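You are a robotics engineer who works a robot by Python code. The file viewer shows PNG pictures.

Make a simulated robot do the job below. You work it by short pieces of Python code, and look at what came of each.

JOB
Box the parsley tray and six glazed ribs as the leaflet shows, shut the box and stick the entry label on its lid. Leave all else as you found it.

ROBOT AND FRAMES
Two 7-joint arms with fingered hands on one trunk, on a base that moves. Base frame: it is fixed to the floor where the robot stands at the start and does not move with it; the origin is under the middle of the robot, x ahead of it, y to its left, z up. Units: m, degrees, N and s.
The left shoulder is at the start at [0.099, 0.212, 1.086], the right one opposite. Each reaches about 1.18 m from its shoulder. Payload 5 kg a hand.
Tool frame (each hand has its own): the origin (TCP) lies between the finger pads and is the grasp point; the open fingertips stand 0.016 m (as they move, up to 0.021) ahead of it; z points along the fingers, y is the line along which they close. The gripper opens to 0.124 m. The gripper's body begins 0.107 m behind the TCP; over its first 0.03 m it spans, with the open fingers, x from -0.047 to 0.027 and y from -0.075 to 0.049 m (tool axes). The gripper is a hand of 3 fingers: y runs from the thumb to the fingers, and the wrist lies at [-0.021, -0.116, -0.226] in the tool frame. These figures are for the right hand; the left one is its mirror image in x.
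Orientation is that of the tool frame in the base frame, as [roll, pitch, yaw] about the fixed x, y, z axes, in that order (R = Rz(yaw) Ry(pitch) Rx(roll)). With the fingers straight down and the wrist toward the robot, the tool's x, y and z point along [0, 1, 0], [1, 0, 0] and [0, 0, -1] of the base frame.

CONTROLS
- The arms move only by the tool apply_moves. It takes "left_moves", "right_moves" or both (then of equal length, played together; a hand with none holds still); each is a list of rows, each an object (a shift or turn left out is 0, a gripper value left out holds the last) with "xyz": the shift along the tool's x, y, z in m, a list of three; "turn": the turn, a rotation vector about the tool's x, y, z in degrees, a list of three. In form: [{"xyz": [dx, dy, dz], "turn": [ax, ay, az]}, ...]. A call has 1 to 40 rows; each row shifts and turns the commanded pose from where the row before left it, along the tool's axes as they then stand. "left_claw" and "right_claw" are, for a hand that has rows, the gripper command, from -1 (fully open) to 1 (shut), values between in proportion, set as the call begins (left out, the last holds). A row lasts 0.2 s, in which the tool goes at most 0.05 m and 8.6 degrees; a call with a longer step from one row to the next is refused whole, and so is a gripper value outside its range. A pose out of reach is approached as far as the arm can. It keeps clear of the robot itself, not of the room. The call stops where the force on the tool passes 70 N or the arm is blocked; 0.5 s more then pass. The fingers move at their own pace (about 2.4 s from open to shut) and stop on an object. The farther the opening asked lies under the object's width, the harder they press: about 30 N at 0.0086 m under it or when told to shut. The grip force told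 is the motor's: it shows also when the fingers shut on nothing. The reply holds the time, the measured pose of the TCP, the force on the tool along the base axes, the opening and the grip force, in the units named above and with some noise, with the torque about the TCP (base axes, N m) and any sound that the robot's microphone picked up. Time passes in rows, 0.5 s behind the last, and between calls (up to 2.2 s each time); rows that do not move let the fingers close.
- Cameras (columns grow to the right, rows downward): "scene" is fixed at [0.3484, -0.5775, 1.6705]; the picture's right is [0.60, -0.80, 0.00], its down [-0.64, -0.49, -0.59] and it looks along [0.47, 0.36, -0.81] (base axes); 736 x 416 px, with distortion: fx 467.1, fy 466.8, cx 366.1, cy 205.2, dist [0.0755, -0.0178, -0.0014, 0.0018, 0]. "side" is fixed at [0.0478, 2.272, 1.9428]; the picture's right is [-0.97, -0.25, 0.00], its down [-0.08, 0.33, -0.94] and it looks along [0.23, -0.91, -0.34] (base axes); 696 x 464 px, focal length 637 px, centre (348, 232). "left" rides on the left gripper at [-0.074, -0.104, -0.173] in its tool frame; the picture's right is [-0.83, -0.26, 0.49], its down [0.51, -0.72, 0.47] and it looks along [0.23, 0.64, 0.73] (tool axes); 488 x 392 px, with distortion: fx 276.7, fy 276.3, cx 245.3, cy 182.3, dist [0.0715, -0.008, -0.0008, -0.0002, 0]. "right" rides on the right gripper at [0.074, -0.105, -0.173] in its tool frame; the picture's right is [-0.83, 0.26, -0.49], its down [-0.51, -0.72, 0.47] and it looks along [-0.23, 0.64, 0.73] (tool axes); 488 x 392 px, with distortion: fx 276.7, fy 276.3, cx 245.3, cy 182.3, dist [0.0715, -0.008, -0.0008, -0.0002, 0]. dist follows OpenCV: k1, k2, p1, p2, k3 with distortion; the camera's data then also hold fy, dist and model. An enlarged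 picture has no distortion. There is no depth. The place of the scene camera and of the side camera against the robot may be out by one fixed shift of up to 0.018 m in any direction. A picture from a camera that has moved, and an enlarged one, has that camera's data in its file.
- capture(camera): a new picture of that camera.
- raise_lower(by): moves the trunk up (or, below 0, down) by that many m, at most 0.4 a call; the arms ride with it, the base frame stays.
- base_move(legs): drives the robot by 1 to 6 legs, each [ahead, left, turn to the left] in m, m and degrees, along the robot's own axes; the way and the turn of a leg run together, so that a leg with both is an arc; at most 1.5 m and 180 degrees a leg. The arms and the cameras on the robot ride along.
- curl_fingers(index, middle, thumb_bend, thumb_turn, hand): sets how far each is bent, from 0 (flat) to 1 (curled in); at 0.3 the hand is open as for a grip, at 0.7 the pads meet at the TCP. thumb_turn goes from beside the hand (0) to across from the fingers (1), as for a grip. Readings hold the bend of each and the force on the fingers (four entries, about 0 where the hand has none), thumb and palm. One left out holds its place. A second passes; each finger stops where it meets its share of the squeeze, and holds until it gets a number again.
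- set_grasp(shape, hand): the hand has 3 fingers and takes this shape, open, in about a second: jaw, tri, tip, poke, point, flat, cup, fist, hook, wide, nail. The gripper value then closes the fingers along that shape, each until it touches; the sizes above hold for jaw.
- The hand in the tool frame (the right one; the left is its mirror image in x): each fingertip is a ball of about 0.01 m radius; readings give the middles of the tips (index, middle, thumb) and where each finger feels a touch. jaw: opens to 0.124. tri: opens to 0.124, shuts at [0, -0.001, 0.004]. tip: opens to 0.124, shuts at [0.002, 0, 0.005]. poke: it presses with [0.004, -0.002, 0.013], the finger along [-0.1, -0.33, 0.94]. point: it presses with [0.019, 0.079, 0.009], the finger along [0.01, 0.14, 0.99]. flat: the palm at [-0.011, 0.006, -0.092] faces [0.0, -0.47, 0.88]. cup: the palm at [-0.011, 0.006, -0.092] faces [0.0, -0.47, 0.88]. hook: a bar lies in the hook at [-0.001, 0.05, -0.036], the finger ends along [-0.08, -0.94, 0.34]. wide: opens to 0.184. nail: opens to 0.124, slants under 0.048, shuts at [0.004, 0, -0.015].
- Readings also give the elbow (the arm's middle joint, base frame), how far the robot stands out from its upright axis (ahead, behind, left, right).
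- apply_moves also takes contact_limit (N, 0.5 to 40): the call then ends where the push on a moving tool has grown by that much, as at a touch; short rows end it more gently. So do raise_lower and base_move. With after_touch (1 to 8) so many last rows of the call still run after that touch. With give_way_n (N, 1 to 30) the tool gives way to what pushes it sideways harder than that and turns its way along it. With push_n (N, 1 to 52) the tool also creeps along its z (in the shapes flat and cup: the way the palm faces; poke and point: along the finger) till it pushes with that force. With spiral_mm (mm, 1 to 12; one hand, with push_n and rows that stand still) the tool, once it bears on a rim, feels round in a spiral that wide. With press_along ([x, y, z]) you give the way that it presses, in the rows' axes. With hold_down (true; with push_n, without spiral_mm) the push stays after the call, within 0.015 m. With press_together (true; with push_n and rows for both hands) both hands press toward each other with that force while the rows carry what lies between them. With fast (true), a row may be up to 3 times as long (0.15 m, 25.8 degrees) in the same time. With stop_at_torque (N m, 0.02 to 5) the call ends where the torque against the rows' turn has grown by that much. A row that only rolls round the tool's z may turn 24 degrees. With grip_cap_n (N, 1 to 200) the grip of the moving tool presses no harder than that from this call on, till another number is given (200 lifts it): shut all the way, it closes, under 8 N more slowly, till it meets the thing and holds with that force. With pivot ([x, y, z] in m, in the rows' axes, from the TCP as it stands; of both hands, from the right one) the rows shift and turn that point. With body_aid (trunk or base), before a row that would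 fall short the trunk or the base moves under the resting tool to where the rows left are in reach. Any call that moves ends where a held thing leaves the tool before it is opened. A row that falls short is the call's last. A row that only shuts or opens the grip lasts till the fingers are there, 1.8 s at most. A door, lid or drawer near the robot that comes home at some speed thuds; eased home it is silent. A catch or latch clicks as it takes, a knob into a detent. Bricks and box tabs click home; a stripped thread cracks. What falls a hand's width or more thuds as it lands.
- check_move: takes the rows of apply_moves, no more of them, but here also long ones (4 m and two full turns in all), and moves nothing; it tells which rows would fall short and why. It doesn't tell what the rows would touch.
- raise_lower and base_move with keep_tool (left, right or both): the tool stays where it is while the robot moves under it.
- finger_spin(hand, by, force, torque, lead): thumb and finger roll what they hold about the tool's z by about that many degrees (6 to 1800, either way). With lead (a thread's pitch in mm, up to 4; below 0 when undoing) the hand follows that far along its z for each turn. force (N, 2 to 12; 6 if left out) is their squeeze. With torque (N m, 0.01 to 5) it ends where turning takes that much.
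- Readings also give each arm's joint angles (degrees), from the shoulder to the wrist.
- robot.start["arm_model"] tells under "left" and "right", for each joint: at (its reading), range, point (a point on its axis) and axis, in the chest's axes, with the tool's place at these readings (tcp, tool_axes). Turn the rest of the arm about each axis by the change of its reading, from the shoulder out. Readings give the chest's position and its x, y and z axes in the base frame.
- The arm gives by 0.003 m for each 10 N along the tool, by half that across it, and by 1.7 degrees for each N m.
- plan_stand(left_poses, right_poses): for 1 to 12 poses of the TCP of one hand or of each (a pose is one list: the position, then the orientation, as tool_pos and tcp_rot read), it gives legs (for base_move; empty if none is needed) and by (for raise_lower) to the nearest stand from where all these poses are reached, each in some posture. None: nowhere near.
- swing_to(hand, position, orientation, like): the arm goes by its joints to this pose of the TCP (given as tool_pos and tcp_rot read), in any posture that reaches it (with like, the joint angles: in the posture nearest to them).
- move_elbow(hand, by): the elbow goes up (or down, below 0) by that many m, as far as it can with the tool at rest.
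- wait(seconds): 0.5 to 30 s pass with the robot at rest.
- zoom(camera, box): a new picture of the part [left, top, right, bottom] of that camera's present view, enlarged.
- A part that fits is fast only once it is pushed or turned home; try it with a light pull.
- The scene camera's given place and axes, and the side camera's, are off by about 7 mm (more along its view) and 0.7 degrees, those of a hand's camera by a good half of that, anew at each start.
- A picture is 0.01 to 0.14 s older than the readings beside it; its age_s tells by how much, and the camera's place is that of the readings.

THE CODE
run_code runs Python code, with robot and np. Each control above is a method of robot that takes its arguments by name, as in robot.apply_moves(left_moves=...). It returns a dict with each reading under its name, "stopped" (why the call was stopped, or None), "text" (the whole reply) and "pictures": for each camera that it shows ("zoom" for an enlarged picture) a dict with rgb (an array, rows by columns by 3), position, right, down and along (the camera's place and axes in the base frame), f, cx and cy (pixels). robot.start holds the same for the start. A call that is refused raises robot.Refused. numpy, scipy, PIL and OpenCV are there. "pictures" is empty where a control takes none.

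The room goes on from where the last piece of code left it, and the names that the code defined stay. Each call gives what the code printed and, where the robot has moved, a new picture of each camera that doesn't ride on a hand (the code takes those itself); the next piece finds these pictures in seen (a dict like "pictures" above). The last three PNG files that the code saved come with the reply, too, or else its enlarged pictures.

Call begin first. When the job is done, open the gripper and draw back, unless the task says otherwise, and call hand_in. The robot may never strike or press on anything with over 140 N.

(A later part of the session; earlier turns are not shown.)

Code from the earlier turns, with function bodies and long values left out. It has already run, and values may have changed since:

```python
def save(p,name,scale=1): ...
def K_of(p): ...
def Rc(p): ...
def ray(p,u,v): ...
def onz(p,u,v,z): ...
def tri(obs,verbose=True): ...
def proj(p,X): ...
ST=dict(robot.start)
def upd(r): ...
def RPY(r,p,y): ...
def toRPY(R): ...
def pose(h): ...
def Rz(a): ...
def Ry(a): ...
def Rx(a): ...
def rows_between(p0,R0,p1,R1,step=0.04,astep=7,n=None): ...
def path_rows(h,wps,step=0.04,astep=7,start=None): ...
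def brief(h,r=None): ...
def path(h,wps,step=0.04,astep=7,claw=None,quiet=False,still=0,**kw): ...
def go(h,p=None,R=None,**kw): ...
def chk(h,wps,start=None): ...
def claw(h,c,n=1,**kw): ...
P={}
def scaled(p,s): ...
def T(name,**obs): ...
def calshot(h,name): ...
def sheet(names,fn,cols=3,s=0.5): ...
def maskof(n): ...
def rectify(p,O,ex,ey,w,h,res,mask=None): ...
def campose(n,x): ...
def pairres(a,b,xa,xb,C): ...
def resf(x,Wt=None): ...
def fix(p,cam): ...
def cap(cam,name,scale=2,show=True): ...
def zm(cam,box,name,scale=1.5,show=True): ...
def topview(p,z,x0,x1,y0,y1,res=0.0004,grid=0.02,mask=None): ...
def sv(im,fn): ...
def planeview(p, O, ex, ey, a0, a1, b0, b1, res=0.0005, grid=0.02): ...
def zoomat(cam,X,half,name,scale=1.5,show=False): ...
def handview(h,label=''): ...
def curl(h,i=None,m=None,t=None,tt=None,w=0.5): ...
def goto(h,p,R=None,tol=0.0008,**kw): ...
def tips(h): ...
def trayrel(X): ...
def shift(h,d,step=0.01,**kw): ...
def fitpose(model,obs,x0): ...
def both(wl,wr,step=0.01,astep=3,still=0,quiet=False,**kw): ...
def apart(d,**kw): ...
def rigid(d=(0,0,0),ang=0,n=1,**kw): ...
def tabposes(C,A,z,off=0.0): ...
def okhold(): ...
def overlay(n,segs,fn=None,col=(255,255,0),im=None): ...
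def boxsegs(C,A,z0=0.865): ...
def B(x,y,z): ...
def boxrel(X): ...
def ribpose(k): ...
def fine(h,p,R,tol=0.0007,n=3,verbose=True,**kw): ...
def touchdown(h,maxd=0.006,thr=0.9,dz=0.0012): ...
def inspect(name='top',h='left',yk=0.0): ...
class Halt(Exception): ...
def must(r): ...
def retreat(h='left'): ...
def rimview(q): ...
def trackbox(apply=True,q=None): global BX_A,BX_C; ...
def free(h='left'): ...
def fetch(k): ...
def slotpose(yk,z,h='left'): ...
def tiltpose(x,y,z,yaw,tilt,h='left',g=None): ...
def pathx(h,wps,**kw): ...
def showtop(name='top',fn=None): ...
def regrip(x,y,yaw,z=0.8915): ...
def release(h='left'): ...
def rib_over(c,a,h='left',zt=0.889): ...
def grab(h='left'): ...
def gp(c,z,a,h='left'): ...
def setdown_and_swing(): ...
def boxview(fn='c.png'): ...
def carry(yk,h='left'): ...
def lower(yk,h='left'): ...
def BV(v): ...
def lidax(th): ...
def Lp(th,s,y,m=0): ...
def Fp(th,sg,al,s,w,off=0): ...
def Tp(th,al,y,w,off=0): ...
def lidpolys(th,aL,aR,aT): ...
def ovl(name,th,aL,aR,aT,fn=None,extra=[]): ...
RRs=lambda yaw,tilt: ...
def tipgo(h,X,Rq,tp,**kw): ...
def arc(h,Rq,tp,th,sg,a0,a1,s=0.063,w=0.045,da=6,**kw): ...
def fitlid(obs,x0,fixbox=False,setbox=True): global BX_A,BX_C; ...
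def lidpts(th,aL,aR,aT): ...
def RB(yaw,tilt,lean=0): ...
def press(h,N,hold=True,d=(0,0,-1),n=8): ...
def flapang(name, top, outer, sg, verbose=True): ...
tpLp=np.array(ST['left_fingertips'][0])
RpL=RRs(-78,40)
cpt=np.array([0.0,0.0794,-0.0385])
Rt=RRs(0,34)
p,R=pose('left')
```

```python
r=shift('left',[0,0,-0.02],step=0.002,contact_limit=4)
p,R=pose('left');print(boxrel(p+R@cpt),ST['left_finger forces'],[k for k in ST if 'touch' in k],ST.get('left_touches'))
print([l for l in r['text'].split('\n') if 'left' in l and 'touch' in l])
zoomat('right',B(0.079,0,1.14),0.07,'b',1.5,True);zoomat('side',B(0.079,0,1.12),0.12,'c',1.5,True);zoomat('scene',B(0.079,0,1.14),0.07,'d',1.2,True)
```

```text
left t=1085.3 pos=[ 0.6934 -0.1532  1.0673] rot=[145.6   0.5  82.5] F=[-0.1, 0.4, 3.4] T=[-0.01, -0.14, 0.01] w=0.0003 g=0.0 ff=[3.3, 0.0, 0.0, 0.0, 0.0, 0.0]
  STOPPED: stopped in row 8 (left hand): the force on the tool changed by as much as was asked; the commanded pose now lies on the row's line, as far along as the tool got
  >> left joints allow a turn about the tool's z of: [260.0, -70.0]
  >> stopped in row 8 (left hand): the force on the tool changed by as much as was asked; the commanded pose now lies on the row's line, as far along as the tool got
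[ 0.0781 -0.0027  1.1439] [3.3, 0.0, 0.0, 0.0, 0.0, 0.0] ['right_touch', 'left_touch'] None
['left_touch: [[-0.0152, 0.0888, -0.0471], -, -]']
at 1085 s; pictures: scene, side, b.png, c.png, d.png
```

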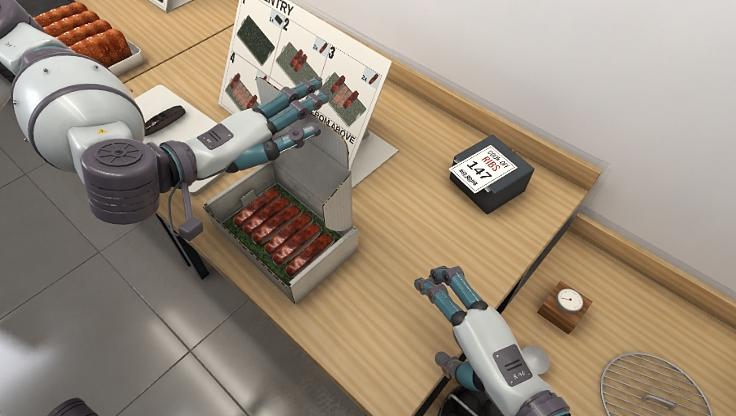

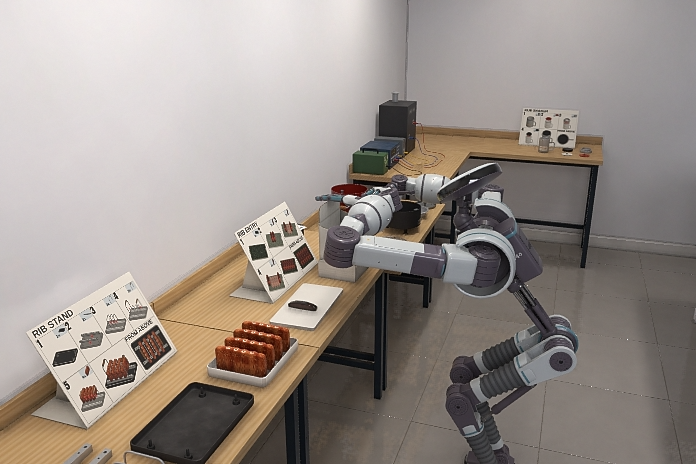

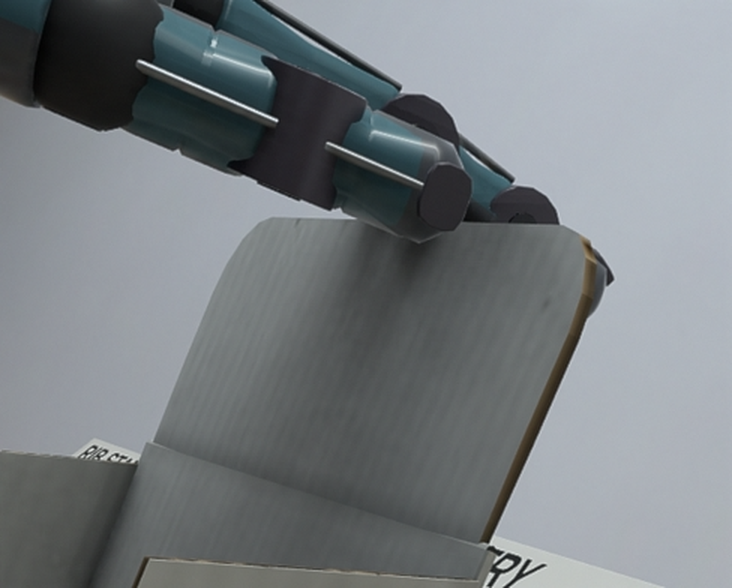

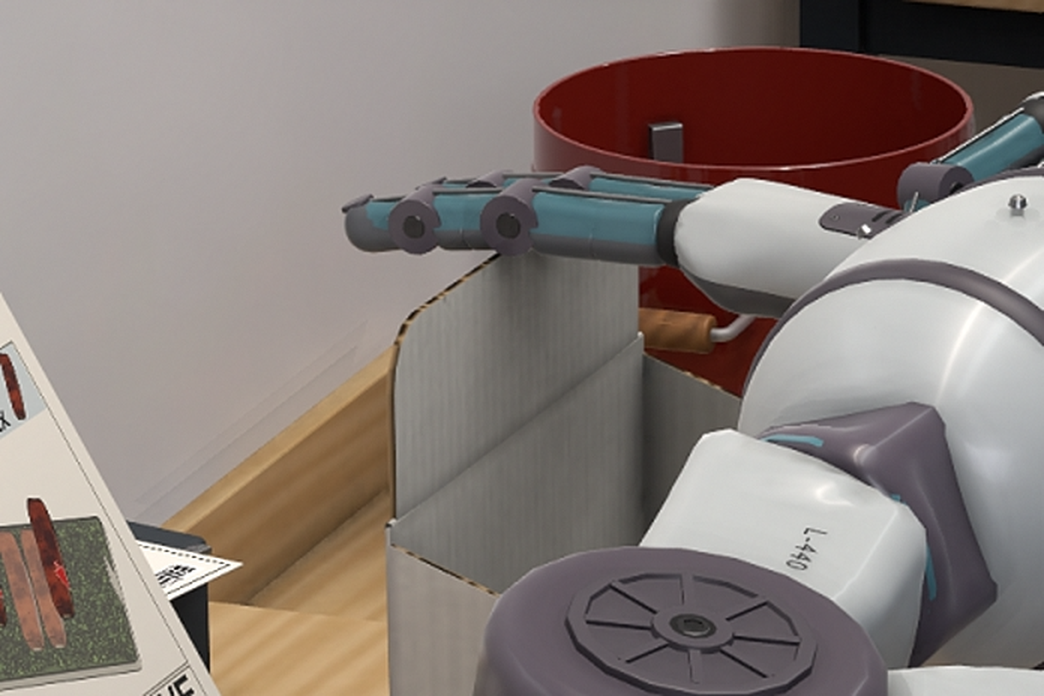

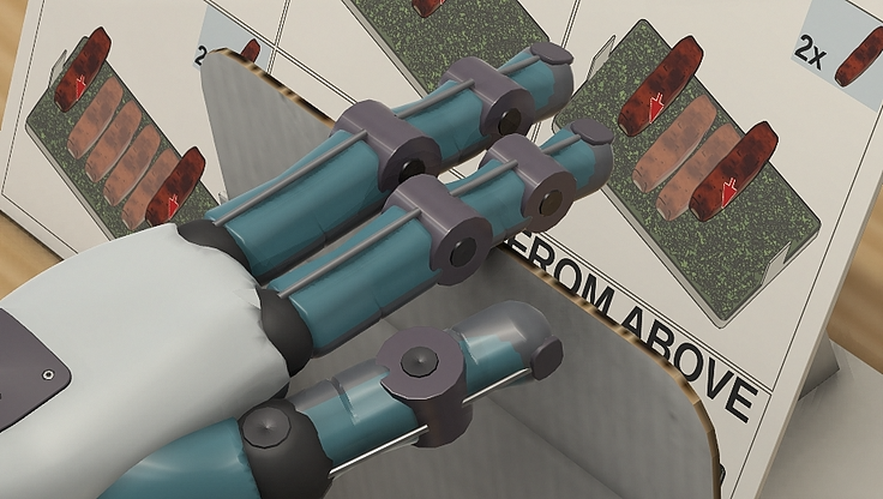

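```python
cpt=np.array([0.0,0.0888,-0.0471]);LL=0.155;TH=0.064
def tuckgo(seq,dz=-0.003,**kw):
    r=path('left',[(B(*(Tp(t,a,-0.003,TH)+[0,0,dz]))-Rt@cpt,Rt) for t,a in seq],step=0.004,still=3,**kw)
    p,R=pose('left');print('edge',boxrel(p+R@cpt),'meanF',ST.get('left_mean force'),ST['left_touch'],ST['left_bend']);return r
must(tuckgo([(88,1),(85,3),(83,6)],contact_limit=25))
must(tuckgo([(83,12),(83,20)],contact_limit=25))
zoomat('right',B(0.03,0,1.03),0.17,'b',1.5,False);ovl('b',82,90,89,14)
```

```text
left t=1088.0 pos=[ 0.6572 -0.1482  1.0639] rot=[146.   -0.2  82.5] F=[-0.7, -0.4, 7.2] T=[-0.11, -0.34, -0.01] w=0.119 g=0.0 ff=[6.2, 0.0, 0.0, 0.0, 0.0, 0.1]
  >> left joints allow a turn about the tool's z of: [260.0, -70.0]
edge [ 0.045  -0.0034  1.1526] meanF [-0.35, 0.11, 5.94] [[-0.0159, 0.0888, -0.0485], None, None] [0.0, 0.0, 0.7, 0.0]
left t=1090.0 pos=[ 0.641  -0.1474  1.0575] rot=[145.1   0.2  82.4] F=[-1.8, -0.1, 11.7] T=[-0.21, -0.67, -0.09] w=0.0003 g=0.0 ff=[11.3, 0.3, 0.1, 0.0, 0.0, 0.0]
  >> left joints allow a turn about the tool's z of: [270.0, -70.0]
edge [ 0.0275 -0.0042  1.1469] meanF [-2.17, -0.48, 11.18] [[-0.0151, 0.0883, -0.05], [0.0152, 0.0883, -0.0505], None] [0.0, 0.0, 0.7, 0.0]
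at 1090 s; pictures: scene, side, b_o.png
```

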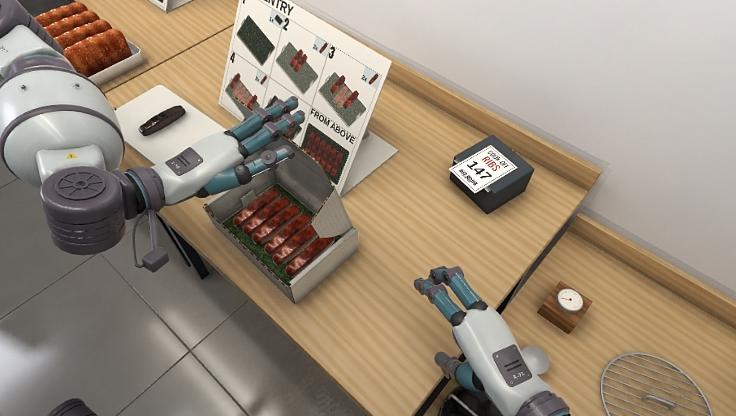

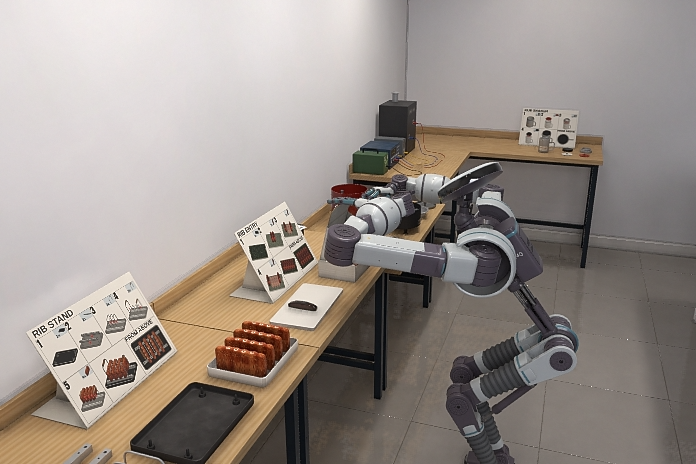

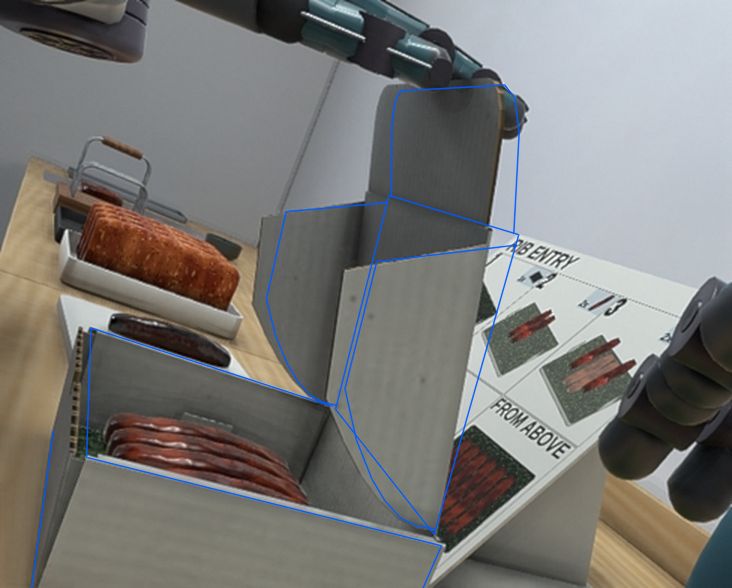

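```python
must(tuckgo([(86,35)],contact_limit=22))
must(tuckgo([(87,45)],contact_limit=15))
must(tuckgo([(87,55)],contact_limit=15))
zoomat('right',B(0.03,0,1.03),0.17,'b',1.5,False);ovl('b',85,90,89,50)
```

```text
left t=1091.8 pos=[ 0.6398 -0.1439  1.0541] rot=[145.4  -0.1  82.4] F=[-3.6, 0.3, 16.5] T=[-0.25, -0.95, -0.16] w=0.1189 g=0.0 ff=[14.0, 3.0, 0.0, 0.1, 2.5, 0.0]
  >> left joints allow a turn about the tool's z of: [270.0, -70.0]
edge [ 0.0263 -0.0013  1.1433] meanF [-3.66, -0.95, 17.35] [[-0.0154, 0.0804, -0.0553], [0.0153, 0.0813, -0.0564], [-0.0514, 0.0776, -0.0564]] [0.02, 0.0, 0.32, 0.0]
left t=1093.7 pos=[ 0.6371 -0.1453  1.0356] rot=[147.3   0.   82.9] F=[-1.6, 1.1, 3.4] T=[-0.17, -0.21, 0.06] w=0.0 g=0.0 ff=[3.5, 0.0, 0.1, 0.1, 0.0, 0.0]
  >> left joints allow a turn about the tool's z of: [270.0, -60.0]
edge [ 0.0267 -0.0025  1.1232] meanF [-1.61, 1.17, 5.26] [[-0.015, 0.0737, -0.0468], None, None] [0.03, 0.0, 0.32, 0.0]
left t=1095.4 pos=[ 0.6305 -0.1437  1.0325] rot=[146.5  -0.3  82.4] F=[-0.3, 0.4, 2.6] T=[-0.1, -0.21, 0.0] w=0.0 g=0.0 ff=[3.1, 0.0, 0.0, 0.1, 0.0, 0.0]
  >> left joints allow a turn about the tool's z of: [270.0, -60.0]
edge [ 0.0188 -0.0026  1.1208] meanF [-0.14, 0.64, 2.68] [[-0.0157, 0.0805, -0.0521], None, None] [0.0, 0.0, 0.7, 0.0]
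at 1096 s; pictures: scene, side, b_o.png
```

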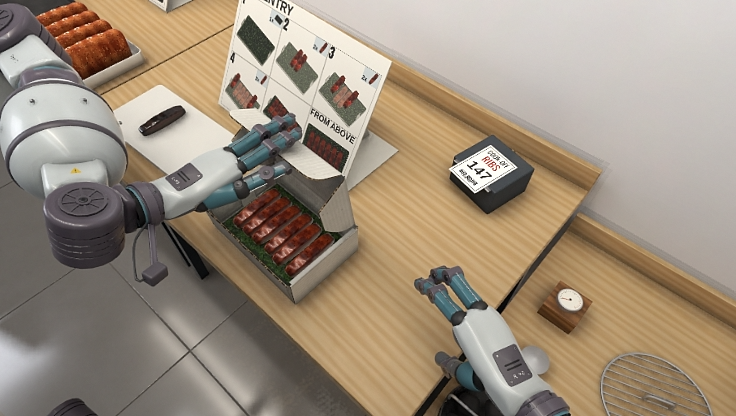

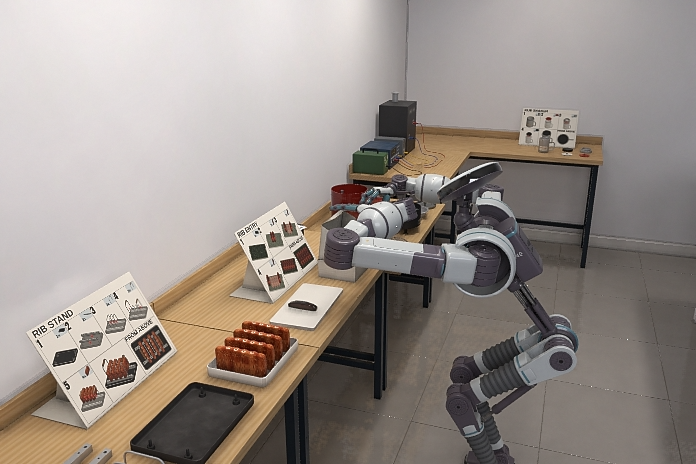

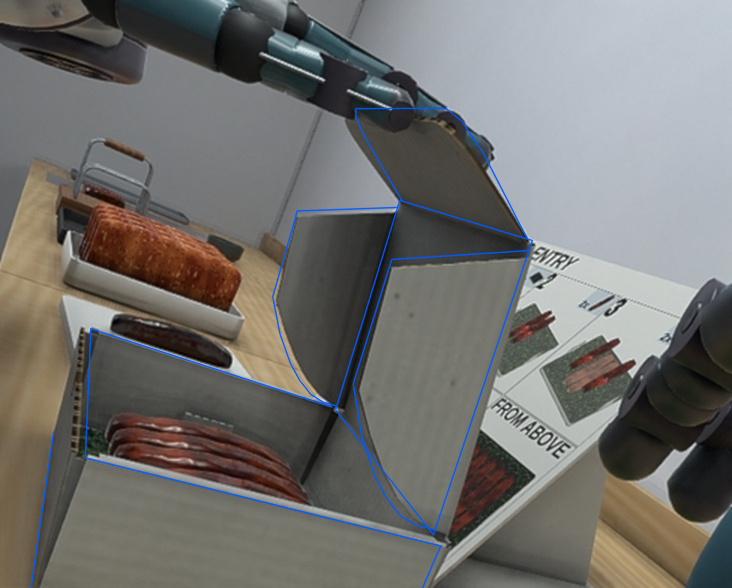

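```python
must(tuckgo([(87,65),(87,78)],contact_limit=10))
must(shift('left',BV([0.015,0,0.07]),step=0.015))
must(shift('left',BV([-0.10,0.03,0.03]),step=0.03))
zm('scene',[200,60,450,310],'a',2,True);cap('left','c',2,True)
```

```text
left t=1097.8 pos=[ 0.6199 -0.1441  1.0115] rot=[145.8   0.1  82.5] F=[-0.2, 0.8, 2.6] T=[-0.08, -0.17, -0.04] w=0.1191 g=0.0 ff=[2.8, 0.1, 0.0, 0.2, 0.1, 0.0]
  >> left joints allow a turn about the tool's z of: [280.0, -60.0]
edge [ 0.0072 -0.0037  1.1004] meanF [-0.67, 0.7, 3.27] [[-0.0155, 0.0818, -0.0536], None, None] [0.01, 0.0, 0.7, 0.0]
left t=1099.7 pos=[ 0.6343 -0.1452  1.0795] rot=[146.2  -0.2  82.6] F=[0.2, 1.2, -1.3] T=[-0.06, -0.05, -0.03] w=0.1191 g=0.1 ff=[0.0, 0.0, 0.1, 0.0, 0.0, 0.0]
  >> left joints allow a turn about the tool's z of: [270.0, -70.0]
left t=1101.2 pos=[ 0.5419 -0.1002  1.1111] rot=[146.2  -0.1  82.4] F=[-0.6, -0.1, 0.0] T=[-0.01, 0.02, 0.03] w=0.1191 g=0.0 ff=[0.1, 0.0, 0.0, 0.1, 0.0, 0.0]
  >> left joints allow a turn about the tool's z of: [280.0, -60.0]
at 1101 s; pictures: scene, side, a.png, c.png
```

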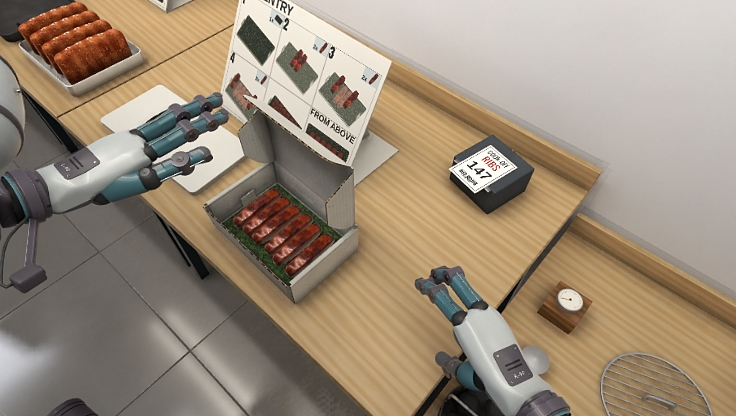

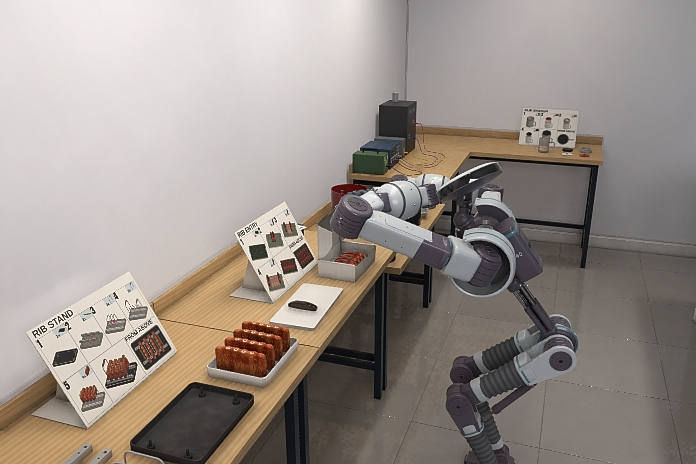

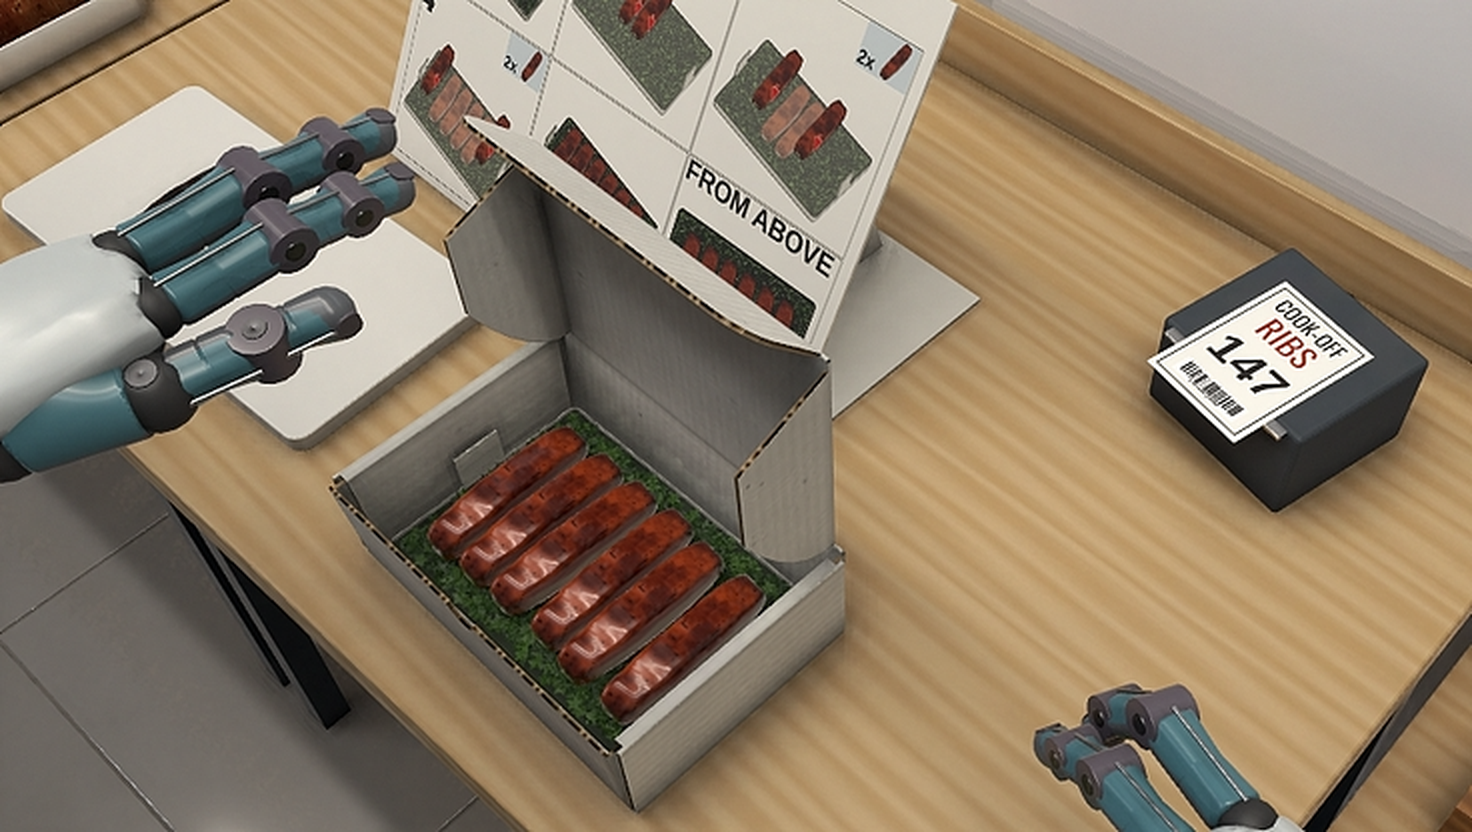

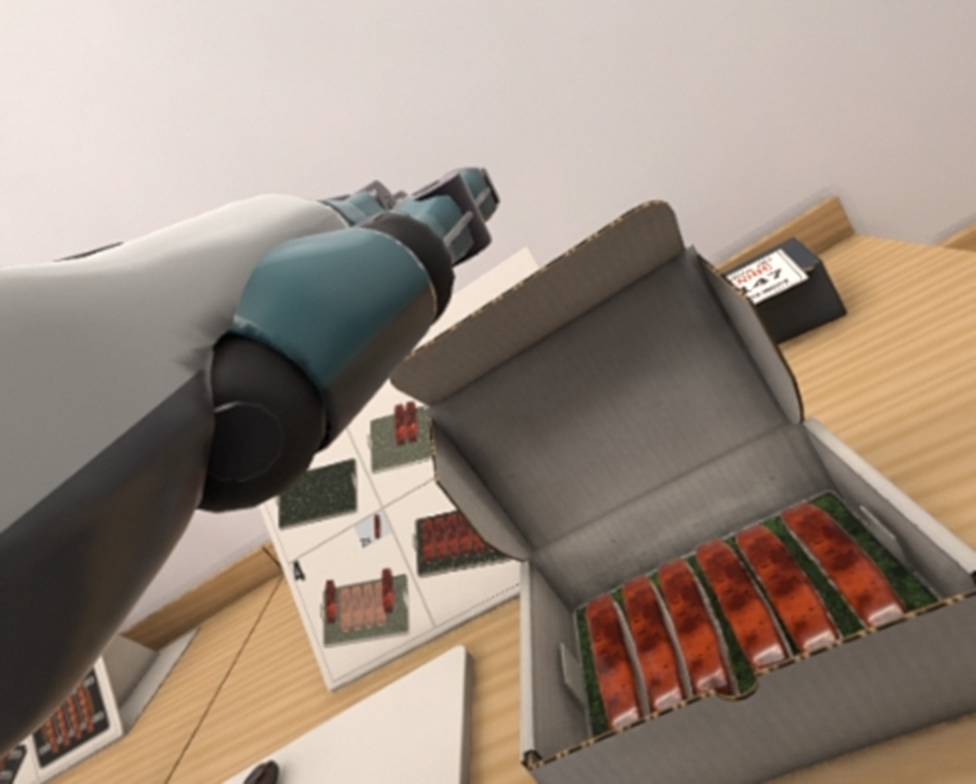

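```python
zoomat('left',B(0.03,0.11,0.99),0.115,'cl',1.6,True);zoomat('left',B(0.03,-0.11,0.99),0.115,'cr',1.6,True);zoomat('right',B(0.0,-0.12,1.0),0.15,'b',1.8,True)
```

```text
at 1101 s; pictures: cl.png, cr.png, b.png
```

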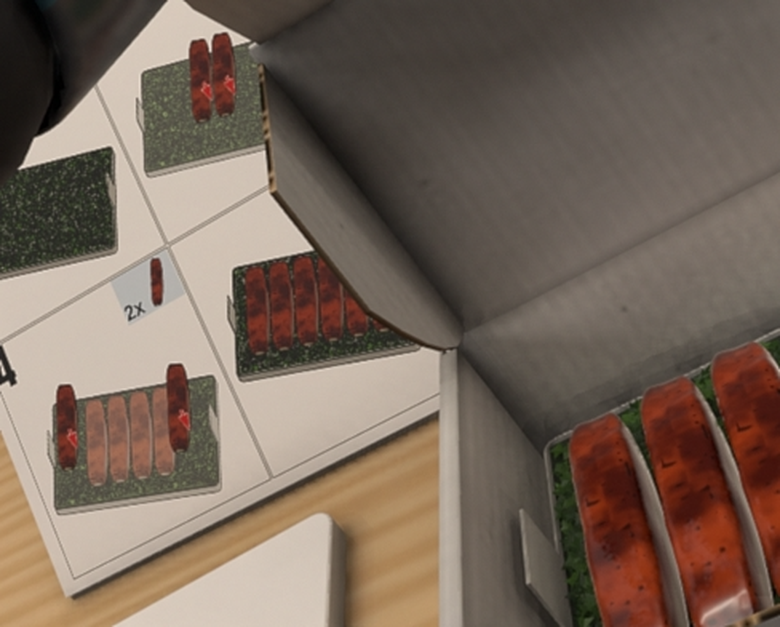

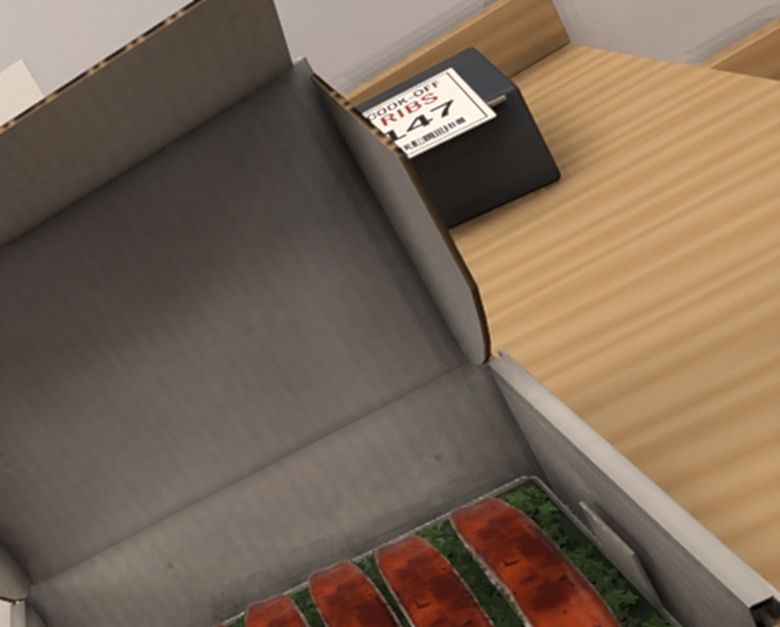

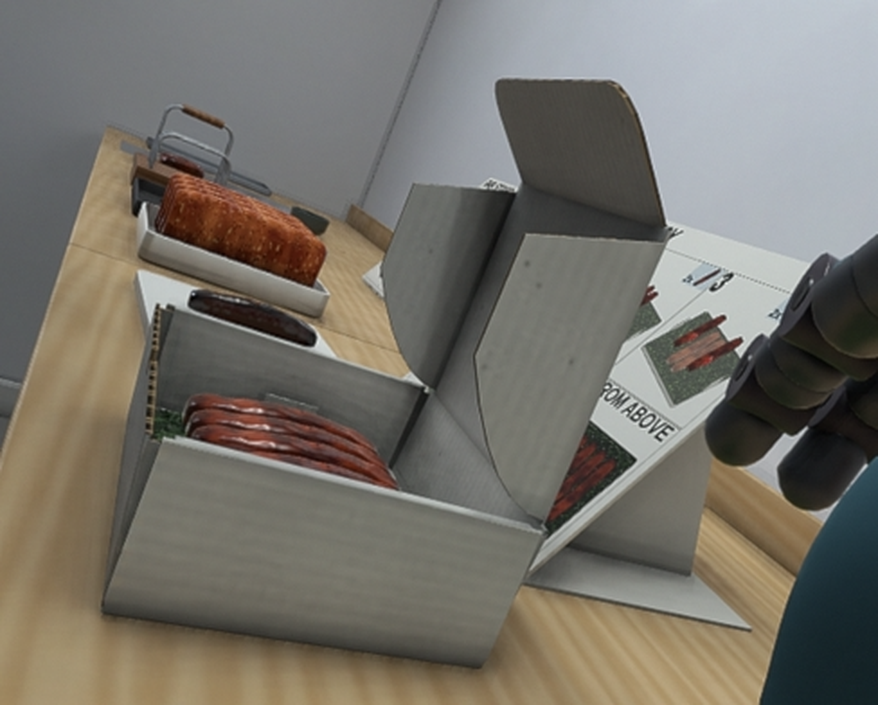

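```python
pts={}
pts['fL']=T('fL',a=(446,241),cl=(273,191),b=(413,184))
pts['tL']=T('topL',a=(517,166),cl=(261,66),b=(515,193))
pts['gL']=T('gL',cl=(366,314),b=(382,266))
pts['fR']=T('fR',a=(737,479),cr=(405,156),b=(525,234))
pts['gR']=T('gR',a=(743,548),cr=(476,285),b=(475,358))
pts['tR']=T('topR',a=(826,374),cr=(313,73),b=(661,241))
for k,v in pts.items(): print(k,boxrel(v))
for nm,uv in [('cl',(441,500)),('cl',(458,500)),('cr',(620,452)),('cr',(615,478))]: print(nm,boxrel(onz(P[nm],*uv,0.936)))
for nm,uv in [('cl',(520,510)),('cl',(524,580)),('cr',(583,502)),('cr',(632,555))]: print('tab',nm,boxrel(onz(P[nm],*uv,0.904)))
```

```text
fL                     [ 0.695  -0.0385  1.0601] [0.2 0.2 0.3]
topL                   [ 0.7504 -0.0474  1.0817] [5.2 1.7 4.8]
gL                     [ 0.695  -0.0376  1.0035] [1.2 1.2]
fR                     [ 0.6664 -0.2618  1.0601] [0.4 0.7 0.4]
gR                     [ 0.6661 -0.2621  1.0031] [1.  0.7 0.8]
topR                   [ 0.7278 -0.2679  1.0831] [0.2 0.2 0.4]
fL [0.021  0.1106 1.0601]
tL [0.0771 0.109  1.0817]
gL [0.0209 0.1115 1.0035]
fR [ 0.0216 -0.1145  1.0601]
gR [ 0.0214 -0.1148  1.0031]
tR [ 0.0833 -0.1125  1.0831]
cl [-0.0005  0.1232  0.936 ]
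cl [-0.004   0.1162  0.936 ]
cr [-0.0043 -0.1251  0.936 ]
cr [-0.0141 -0.1175  0.936 ]
tab cl [0.0145 0.1092 0.904 ]
tab cl [-0.0151  0.1099  0.904 ]
tab cr [ 0.017  -0.1115  0.904 ]
tab cr [-0.0143 -0.1109  0.904 ]
at 1101 s; pictures: none, as the robot has not moved
```

```python
HX=0.083
upd(robot.wait(seconds=0.5));tm=np.array(ST['left_fingertips'][1]);Rn=RRs(18,27)
wp=[(B(-0.03,0.08,1.10)-Rn@tm,Rn),(B(-0.02,0.09,1.03)-Rn@tm,Rn),(B(0.032,0.093,1.025)-Rn@tm,Rn),(B(0.034,0.120,1.025)-Rn@tm,Rn)]
r=chk('left',wp)
if r['text'].startswith('every'):
    must(path('left',wp[:2],step=0.025));must(path('left',wp[2:3],step=0.01,contact_limit=4))
    must(path('left',wp[3:],step=0.003,contact_limit=4,still=4));print(ST['left_mean force'],boxrel(tips('left')[1]))
    zm('scene',[200,60,450,310],'held',2,False);ovl('held',90,70,88,48)
    must(path('left',[wp[2]],step=0.003));must(path('left',[wp[1],(B(-0.04,0.02,1.12)-Rt@tm,Rt)],step=0.02))
    zm('scene',[200,60,450,310],'a',2,False);ovl('a',90,87,88,48);zoomat('left',B(0.03,0.11,0.99),0.115,'cl',1.6,True)
```

```text
every row is in reach
left fingertips at the last pose, as now bent (base frame): [[0.699, -0.067, 1.023], [0.707, -0.034, 1.023], [0.65, -0.112, 1.026]]
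left t=1103.5 pos=[ 0.5487 -0.0911  0.9464] rot=[153.    0.  101.1] F=[0.1, 0.2, 0.5] T=[0.03, -0.01, -0.02] w=0.1191 g=0.0 ff=[0.0, 0.0, 0.1, 0.0, 0.0, 0.1]
  >> left joints allow a turn about the tool's z of: [300.0, -30.0]
left t=1106.1 pos=[ 0.6019 -0.0912  0.945 ] rot=[153.   -0.2 100.5] F=[0.2, 0.1, -1.2] T=[0.03, -0.03, 0.0] w=0.1191 g=0.0 ff=[0.0, 0.0, 0.0, 0.0, 0.1, 0.0]
  >> left joints allow a turn about the tool's z of: [100.0, -40.0]
left t=1108.8 pos=[ 0.6075 -0.0672  0.9446] rot=[152.9  -0.2 100.4] F=[-0.1, -0.6, 0.1] T=[0.03, -0.02, -0.06] w=0.1191 g=0.1 ff=[0.0, 0.7, 0.0, 0.0, 0.0, 0.0]
  >> left joints allow a turn about the tool's z of: [100.0, -40.0]
[0.08, -0.48, 0.03] [0.0355 0.1182 1.0261]
left t=1111.0 pos=[ 0.6021 -0.0917  0.9437] rot=[153.2   0.4 100.6] F=[0.3, 0.4, -0.5] T=[-0.05, -0.01, 0.0] w=0.1191 g=0.0 ff=[0.0, 0.1, 0.1, 0.1, 0.0, 0.0]
  >> left joints allow a turn about the tool's z of: [100.0, -40.0]
left t=1113.0 pos=[ 0.5266 -0.1228  1.0271] rot=[145.9   0.   82.6] F=[0.0, -0.2, 0.4] T=[-0.01, 0.0, 0.0] w=0.1191 g=0.0 ff=[0.1, 0.1, 0.0, 0.0, 0.1, 0.1]
  >> left joints allow a turn about the tool's z of: [0.0, -50.0]
at 1113 s; pictures: scene, side, held_o.png, a_o.png, cl.png
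```

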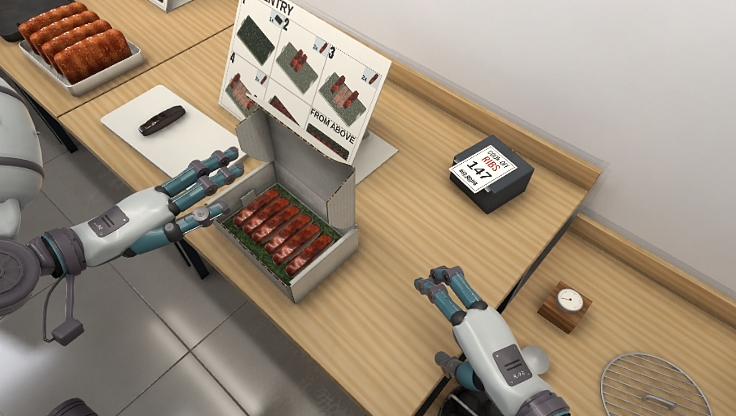

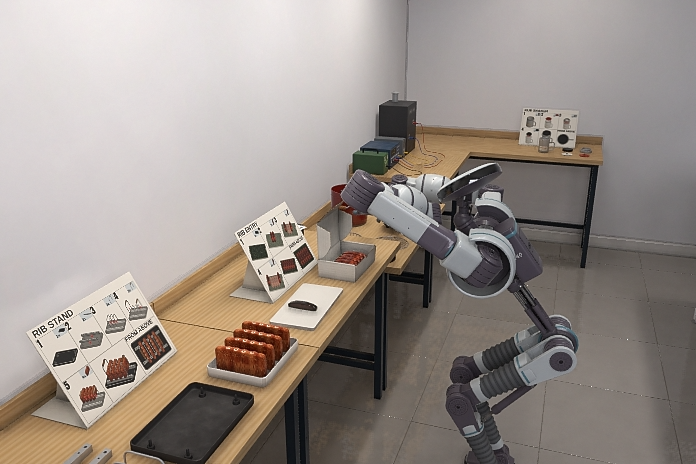

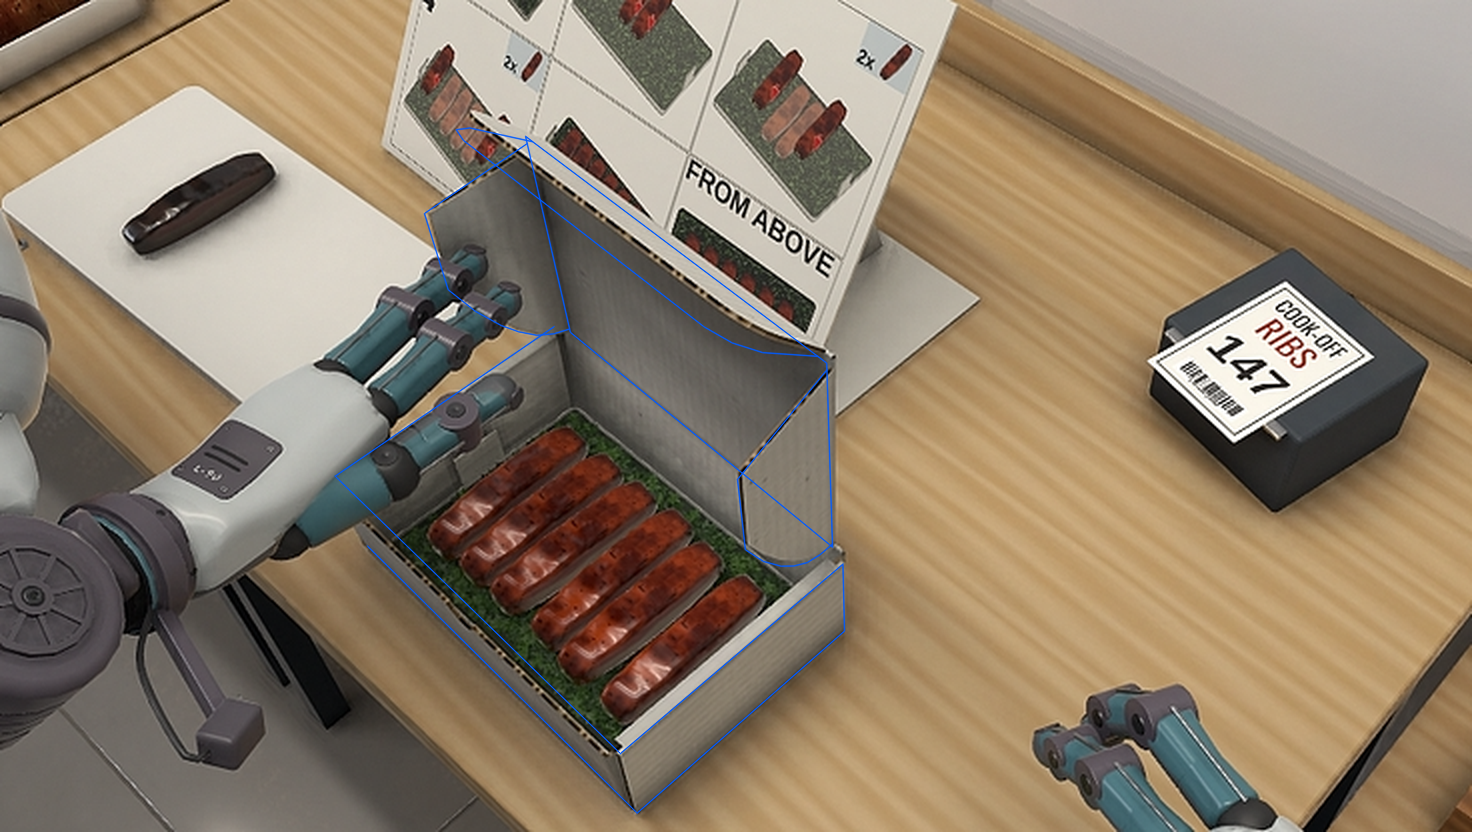

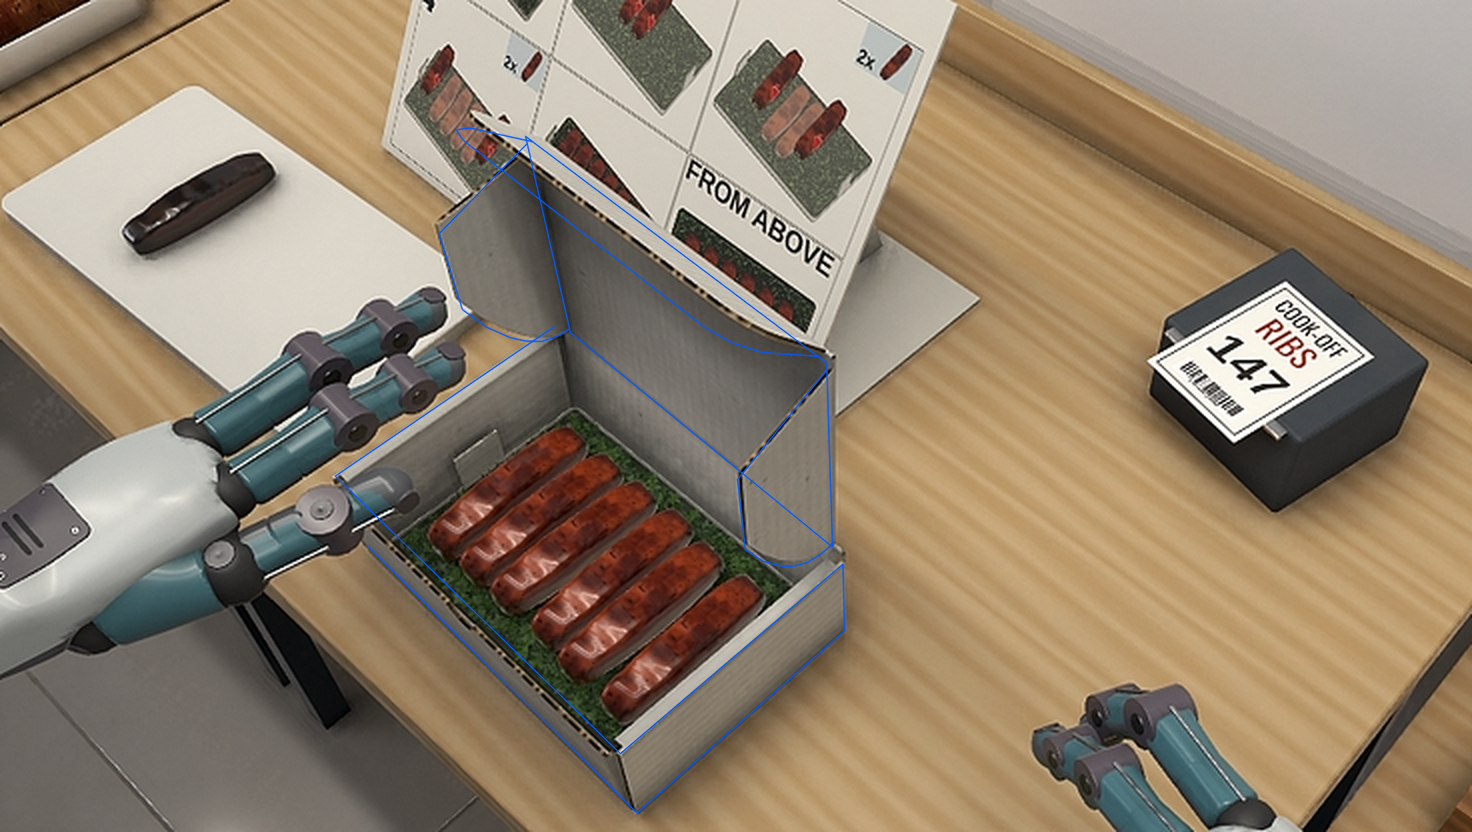

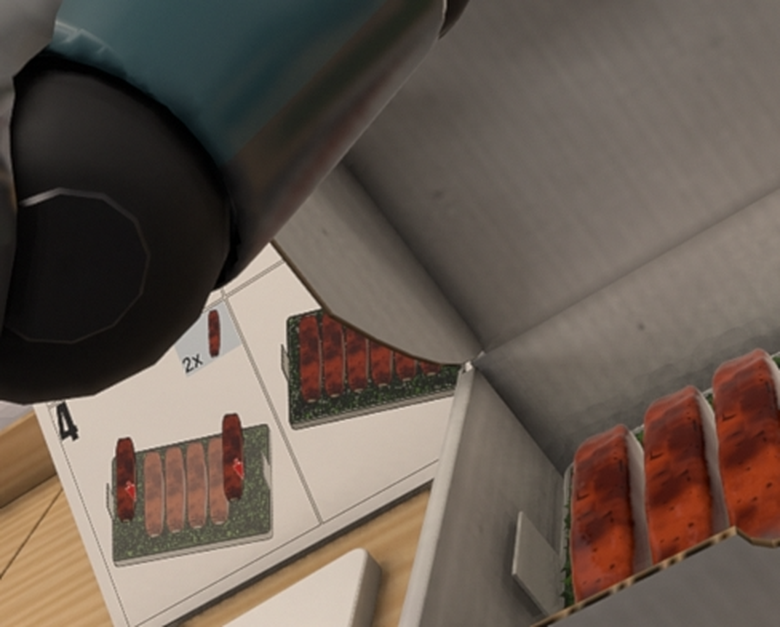

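```python
print(boxrel(onz(P['a'],436,222,1.0601)),boxrel(onz(P['cl'],325,305,1.0035)),boxrel(onz(P['cl'],425,540,0.936)))
print(ST['right_joint angles'],ST['right_elbow'])
must(go('right',B(0.0,-0.33,1.06),RRs(65,35)))
r=upd(robot.move_elbow(hand='right',by=-0.2));print(r['stopped'],ST['right_elbow'],ST['right_joint angles'])
r=upd(robot.set_grasp(shape='point',hand='right'));upd(robot.wait(seconds=1.0));tpR=np.array(ST['right_fingertips'][0]);print(tpR)
RqR=RRs(75,45)
chk('right',[(B(-0.10,-0.25,1.03)-RqR@tpR,RqR),(B(-0.11,-0.085,1.02)-RqR@tpR,RqR),(B(-0.105,-0.085,0.975)-RqR@tpR,RqR),(B(-0.077,-0.085,0.955)-RqR@tpR,RqR)])
Rt=RRs(0,8);cp2=np.array([0.0,0.100,-0.039])
chk('left',[(B(0.0,0.04,1.2)-Rt@cp2,Rt)]+[(B(*Lp(t,0.157,0.04))-Rt@cp2,Rt) for t in (90,60,30,0)])
```

```text
[0.026  0.1259 1.0601] [0.0365 0.1298 1.0035] [-0.0262  0.12    0.936 ]
[159.2, 95.1, -119.0, 95.6, 164.8, -62.3, -72.2] [0.1002, -0.6909, 1.0523]
right t=1116.1 pos=[ 0.6171 -0.4713  1.0636] rot=[145.1   0.3 147.7] F=[0.8, 0.1, 3.2] T=[-0.22, 0.15, 0.01] w=0.0981 g=0.1 ff=[0.1, 0.1, 0.0, 0.0, 0.0, 0.1]
  >> right joints allow a turn about the tool's z of: [200.0, -130.0]
None [0.0929, -0.6929, 1.0523] [158.5, 96.3, -104.9, 103.3, 147.3, -60.4, -57.5]
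[0.019  0.0781 0.    ]
every row is in reach
right fingertips at the last pose, as now bent (base frame): [[0.573, -0.221, 0.955], [0.562, -0.335, 0.942], [0.55, -0.268, 0.948]]
every row is in reach
left fingertips at the last pose, as now bent (base frame): [[0.609, -0.115, 0.932], [0.625, -0.086, 0.928], [0.551, -0.142, 0.953]]
at 1120 s; pictures: scene, side
```

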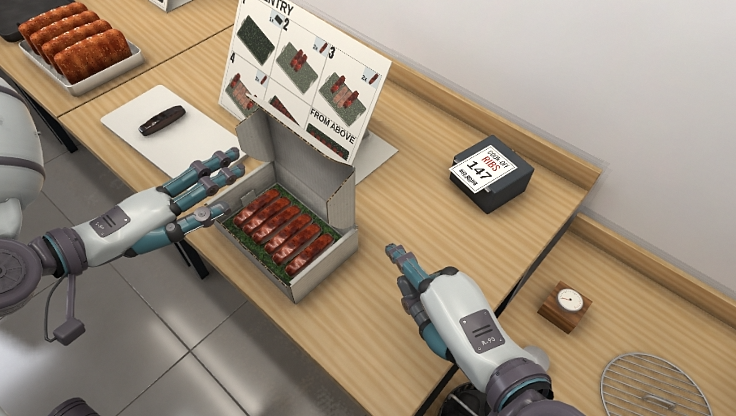

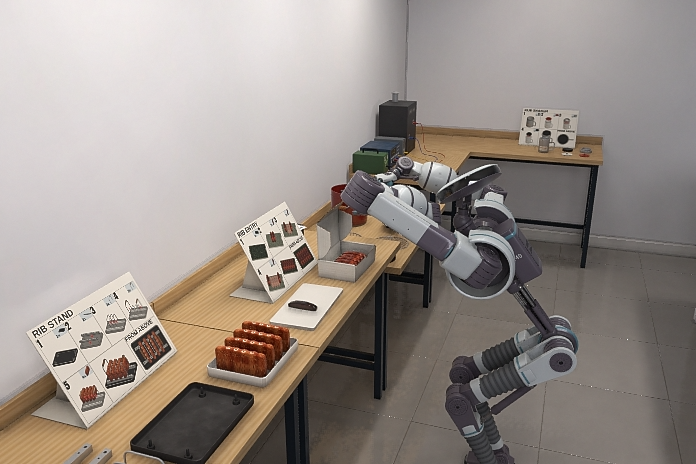

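```python
ti=np.array(ST['left_fingertips'][0]);Rn=RRs(0,5)
wp=[(B(-0.03,0.12,1.08)-Rn@ti,Rn),(B(-0.01,0.15,1.03)-Rn@ti,Rn),(B(0.033,0.146,1.02)-Rn@ti,Rn),(B(0.033,0.116,1.02)-Rn@ti,Rn)]
r=chk('left',wp)
if r['text'].startswith('every'):
    must(path('left',wp[:2],step=0.025));must(path('left',wp[2:3],step=0.01,contact_limit=4))
    must(path('left',wp[3:],step=0.003,contact_limit=4,still=4));print(ST['left_mean force'],boxrel(tips('left')[0]))
    zm('scene',[200,60,350,210],'held',1.5,False);ovl('held',90,98,88,42)
    must(path('left',[wp[2]],step=0.003));must(path('left',[wp[1],(B(-0.04,0.12,1.14)-Rn@ti,Rn)],step=0.02))
    zm('scene',[200,60,350,210],'a',1.5,True);zoomat('left',B(0.03,0.11,0.99),0.115,'cl',1.6,True)
```

```text
every row is in reach
left fingertips at the last pose, as now bent (base frame): [[0.707, -0.035, 1.021], [0.723, -0.006, 1.017], [0.65, -0.063, 1.045]]
left t=1122.0 pos=[0.5564 0.0358 0.9898] rot=[174.8   0.   82.2] F=[-0.5, 0.1, -0.1] T=[0.06, -0.03, -0.01] w=0.1191 g=0.0 ff=[0.1, 0.1, 0.1, 0.1, 0.0, 0.1]
  >> left joints allow a turn about the tool's z of: [250.0, -90.0]
left t=1124.2 pos=[0.5974 0.028  0.9796] rot=[174.9  -0.1  82.8] F=[-0.9, 0.4, -0.1] T=[0.0, -0.01, 0.0] w=0.1191 g=0.0 ff=[0.0, 0.1, 0.1, 0.0, 0.1, 0.0]
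  >> left joints allow a turn about the tool's z of: [250.0, -90.0]
left t=1127.6 pos=[ 0.5951 -0.0054  0.9802] rot=[175.    0.   82.5] F=[0.6, 1.3, -0.6] T=[-0.03, -0.02, 0.03] w=0.0 g=0.1 ff=[0.7, 0.0, 0.0, 0.0, 0.0, 0.0]
  >> left joints allow a turn about the tool's z of: [250.0, -90.0]
[0.1, 0.49, 0.1] [0.034  0.1143 1.0209]
left t=1130.1 pos=[0.5972 0.0268 0.9796] rot=[175.   -0.1  82.4] F=[-0.6, -0.4, 0.3] T=[0.01, -0.03, 0.01] w=0.119 g=0.0 ff=[0.0, 0.0, 0.1, 0.1, 0.1, 0.0]
  >> left joints allow a turn about the tool's z of: [250.0, -90.0]
left t=1132.4 pos=[0.5226 0.0069 1.1002] rot=[175.   -0.1  82.4] F=[0.3, 0.0, -0.3] T=[-0.03, 0.06, -0.02] w=0.119 g=0.0 ff=[0.1, 0.1, 0.0, 0.0, 0.0, 0.2]
  >> left joints allow a turn about the tool's z of: [250.0, -80.0]
at 1132 s; pictures: scene, side, held_o.png, a.png, cl.png
```

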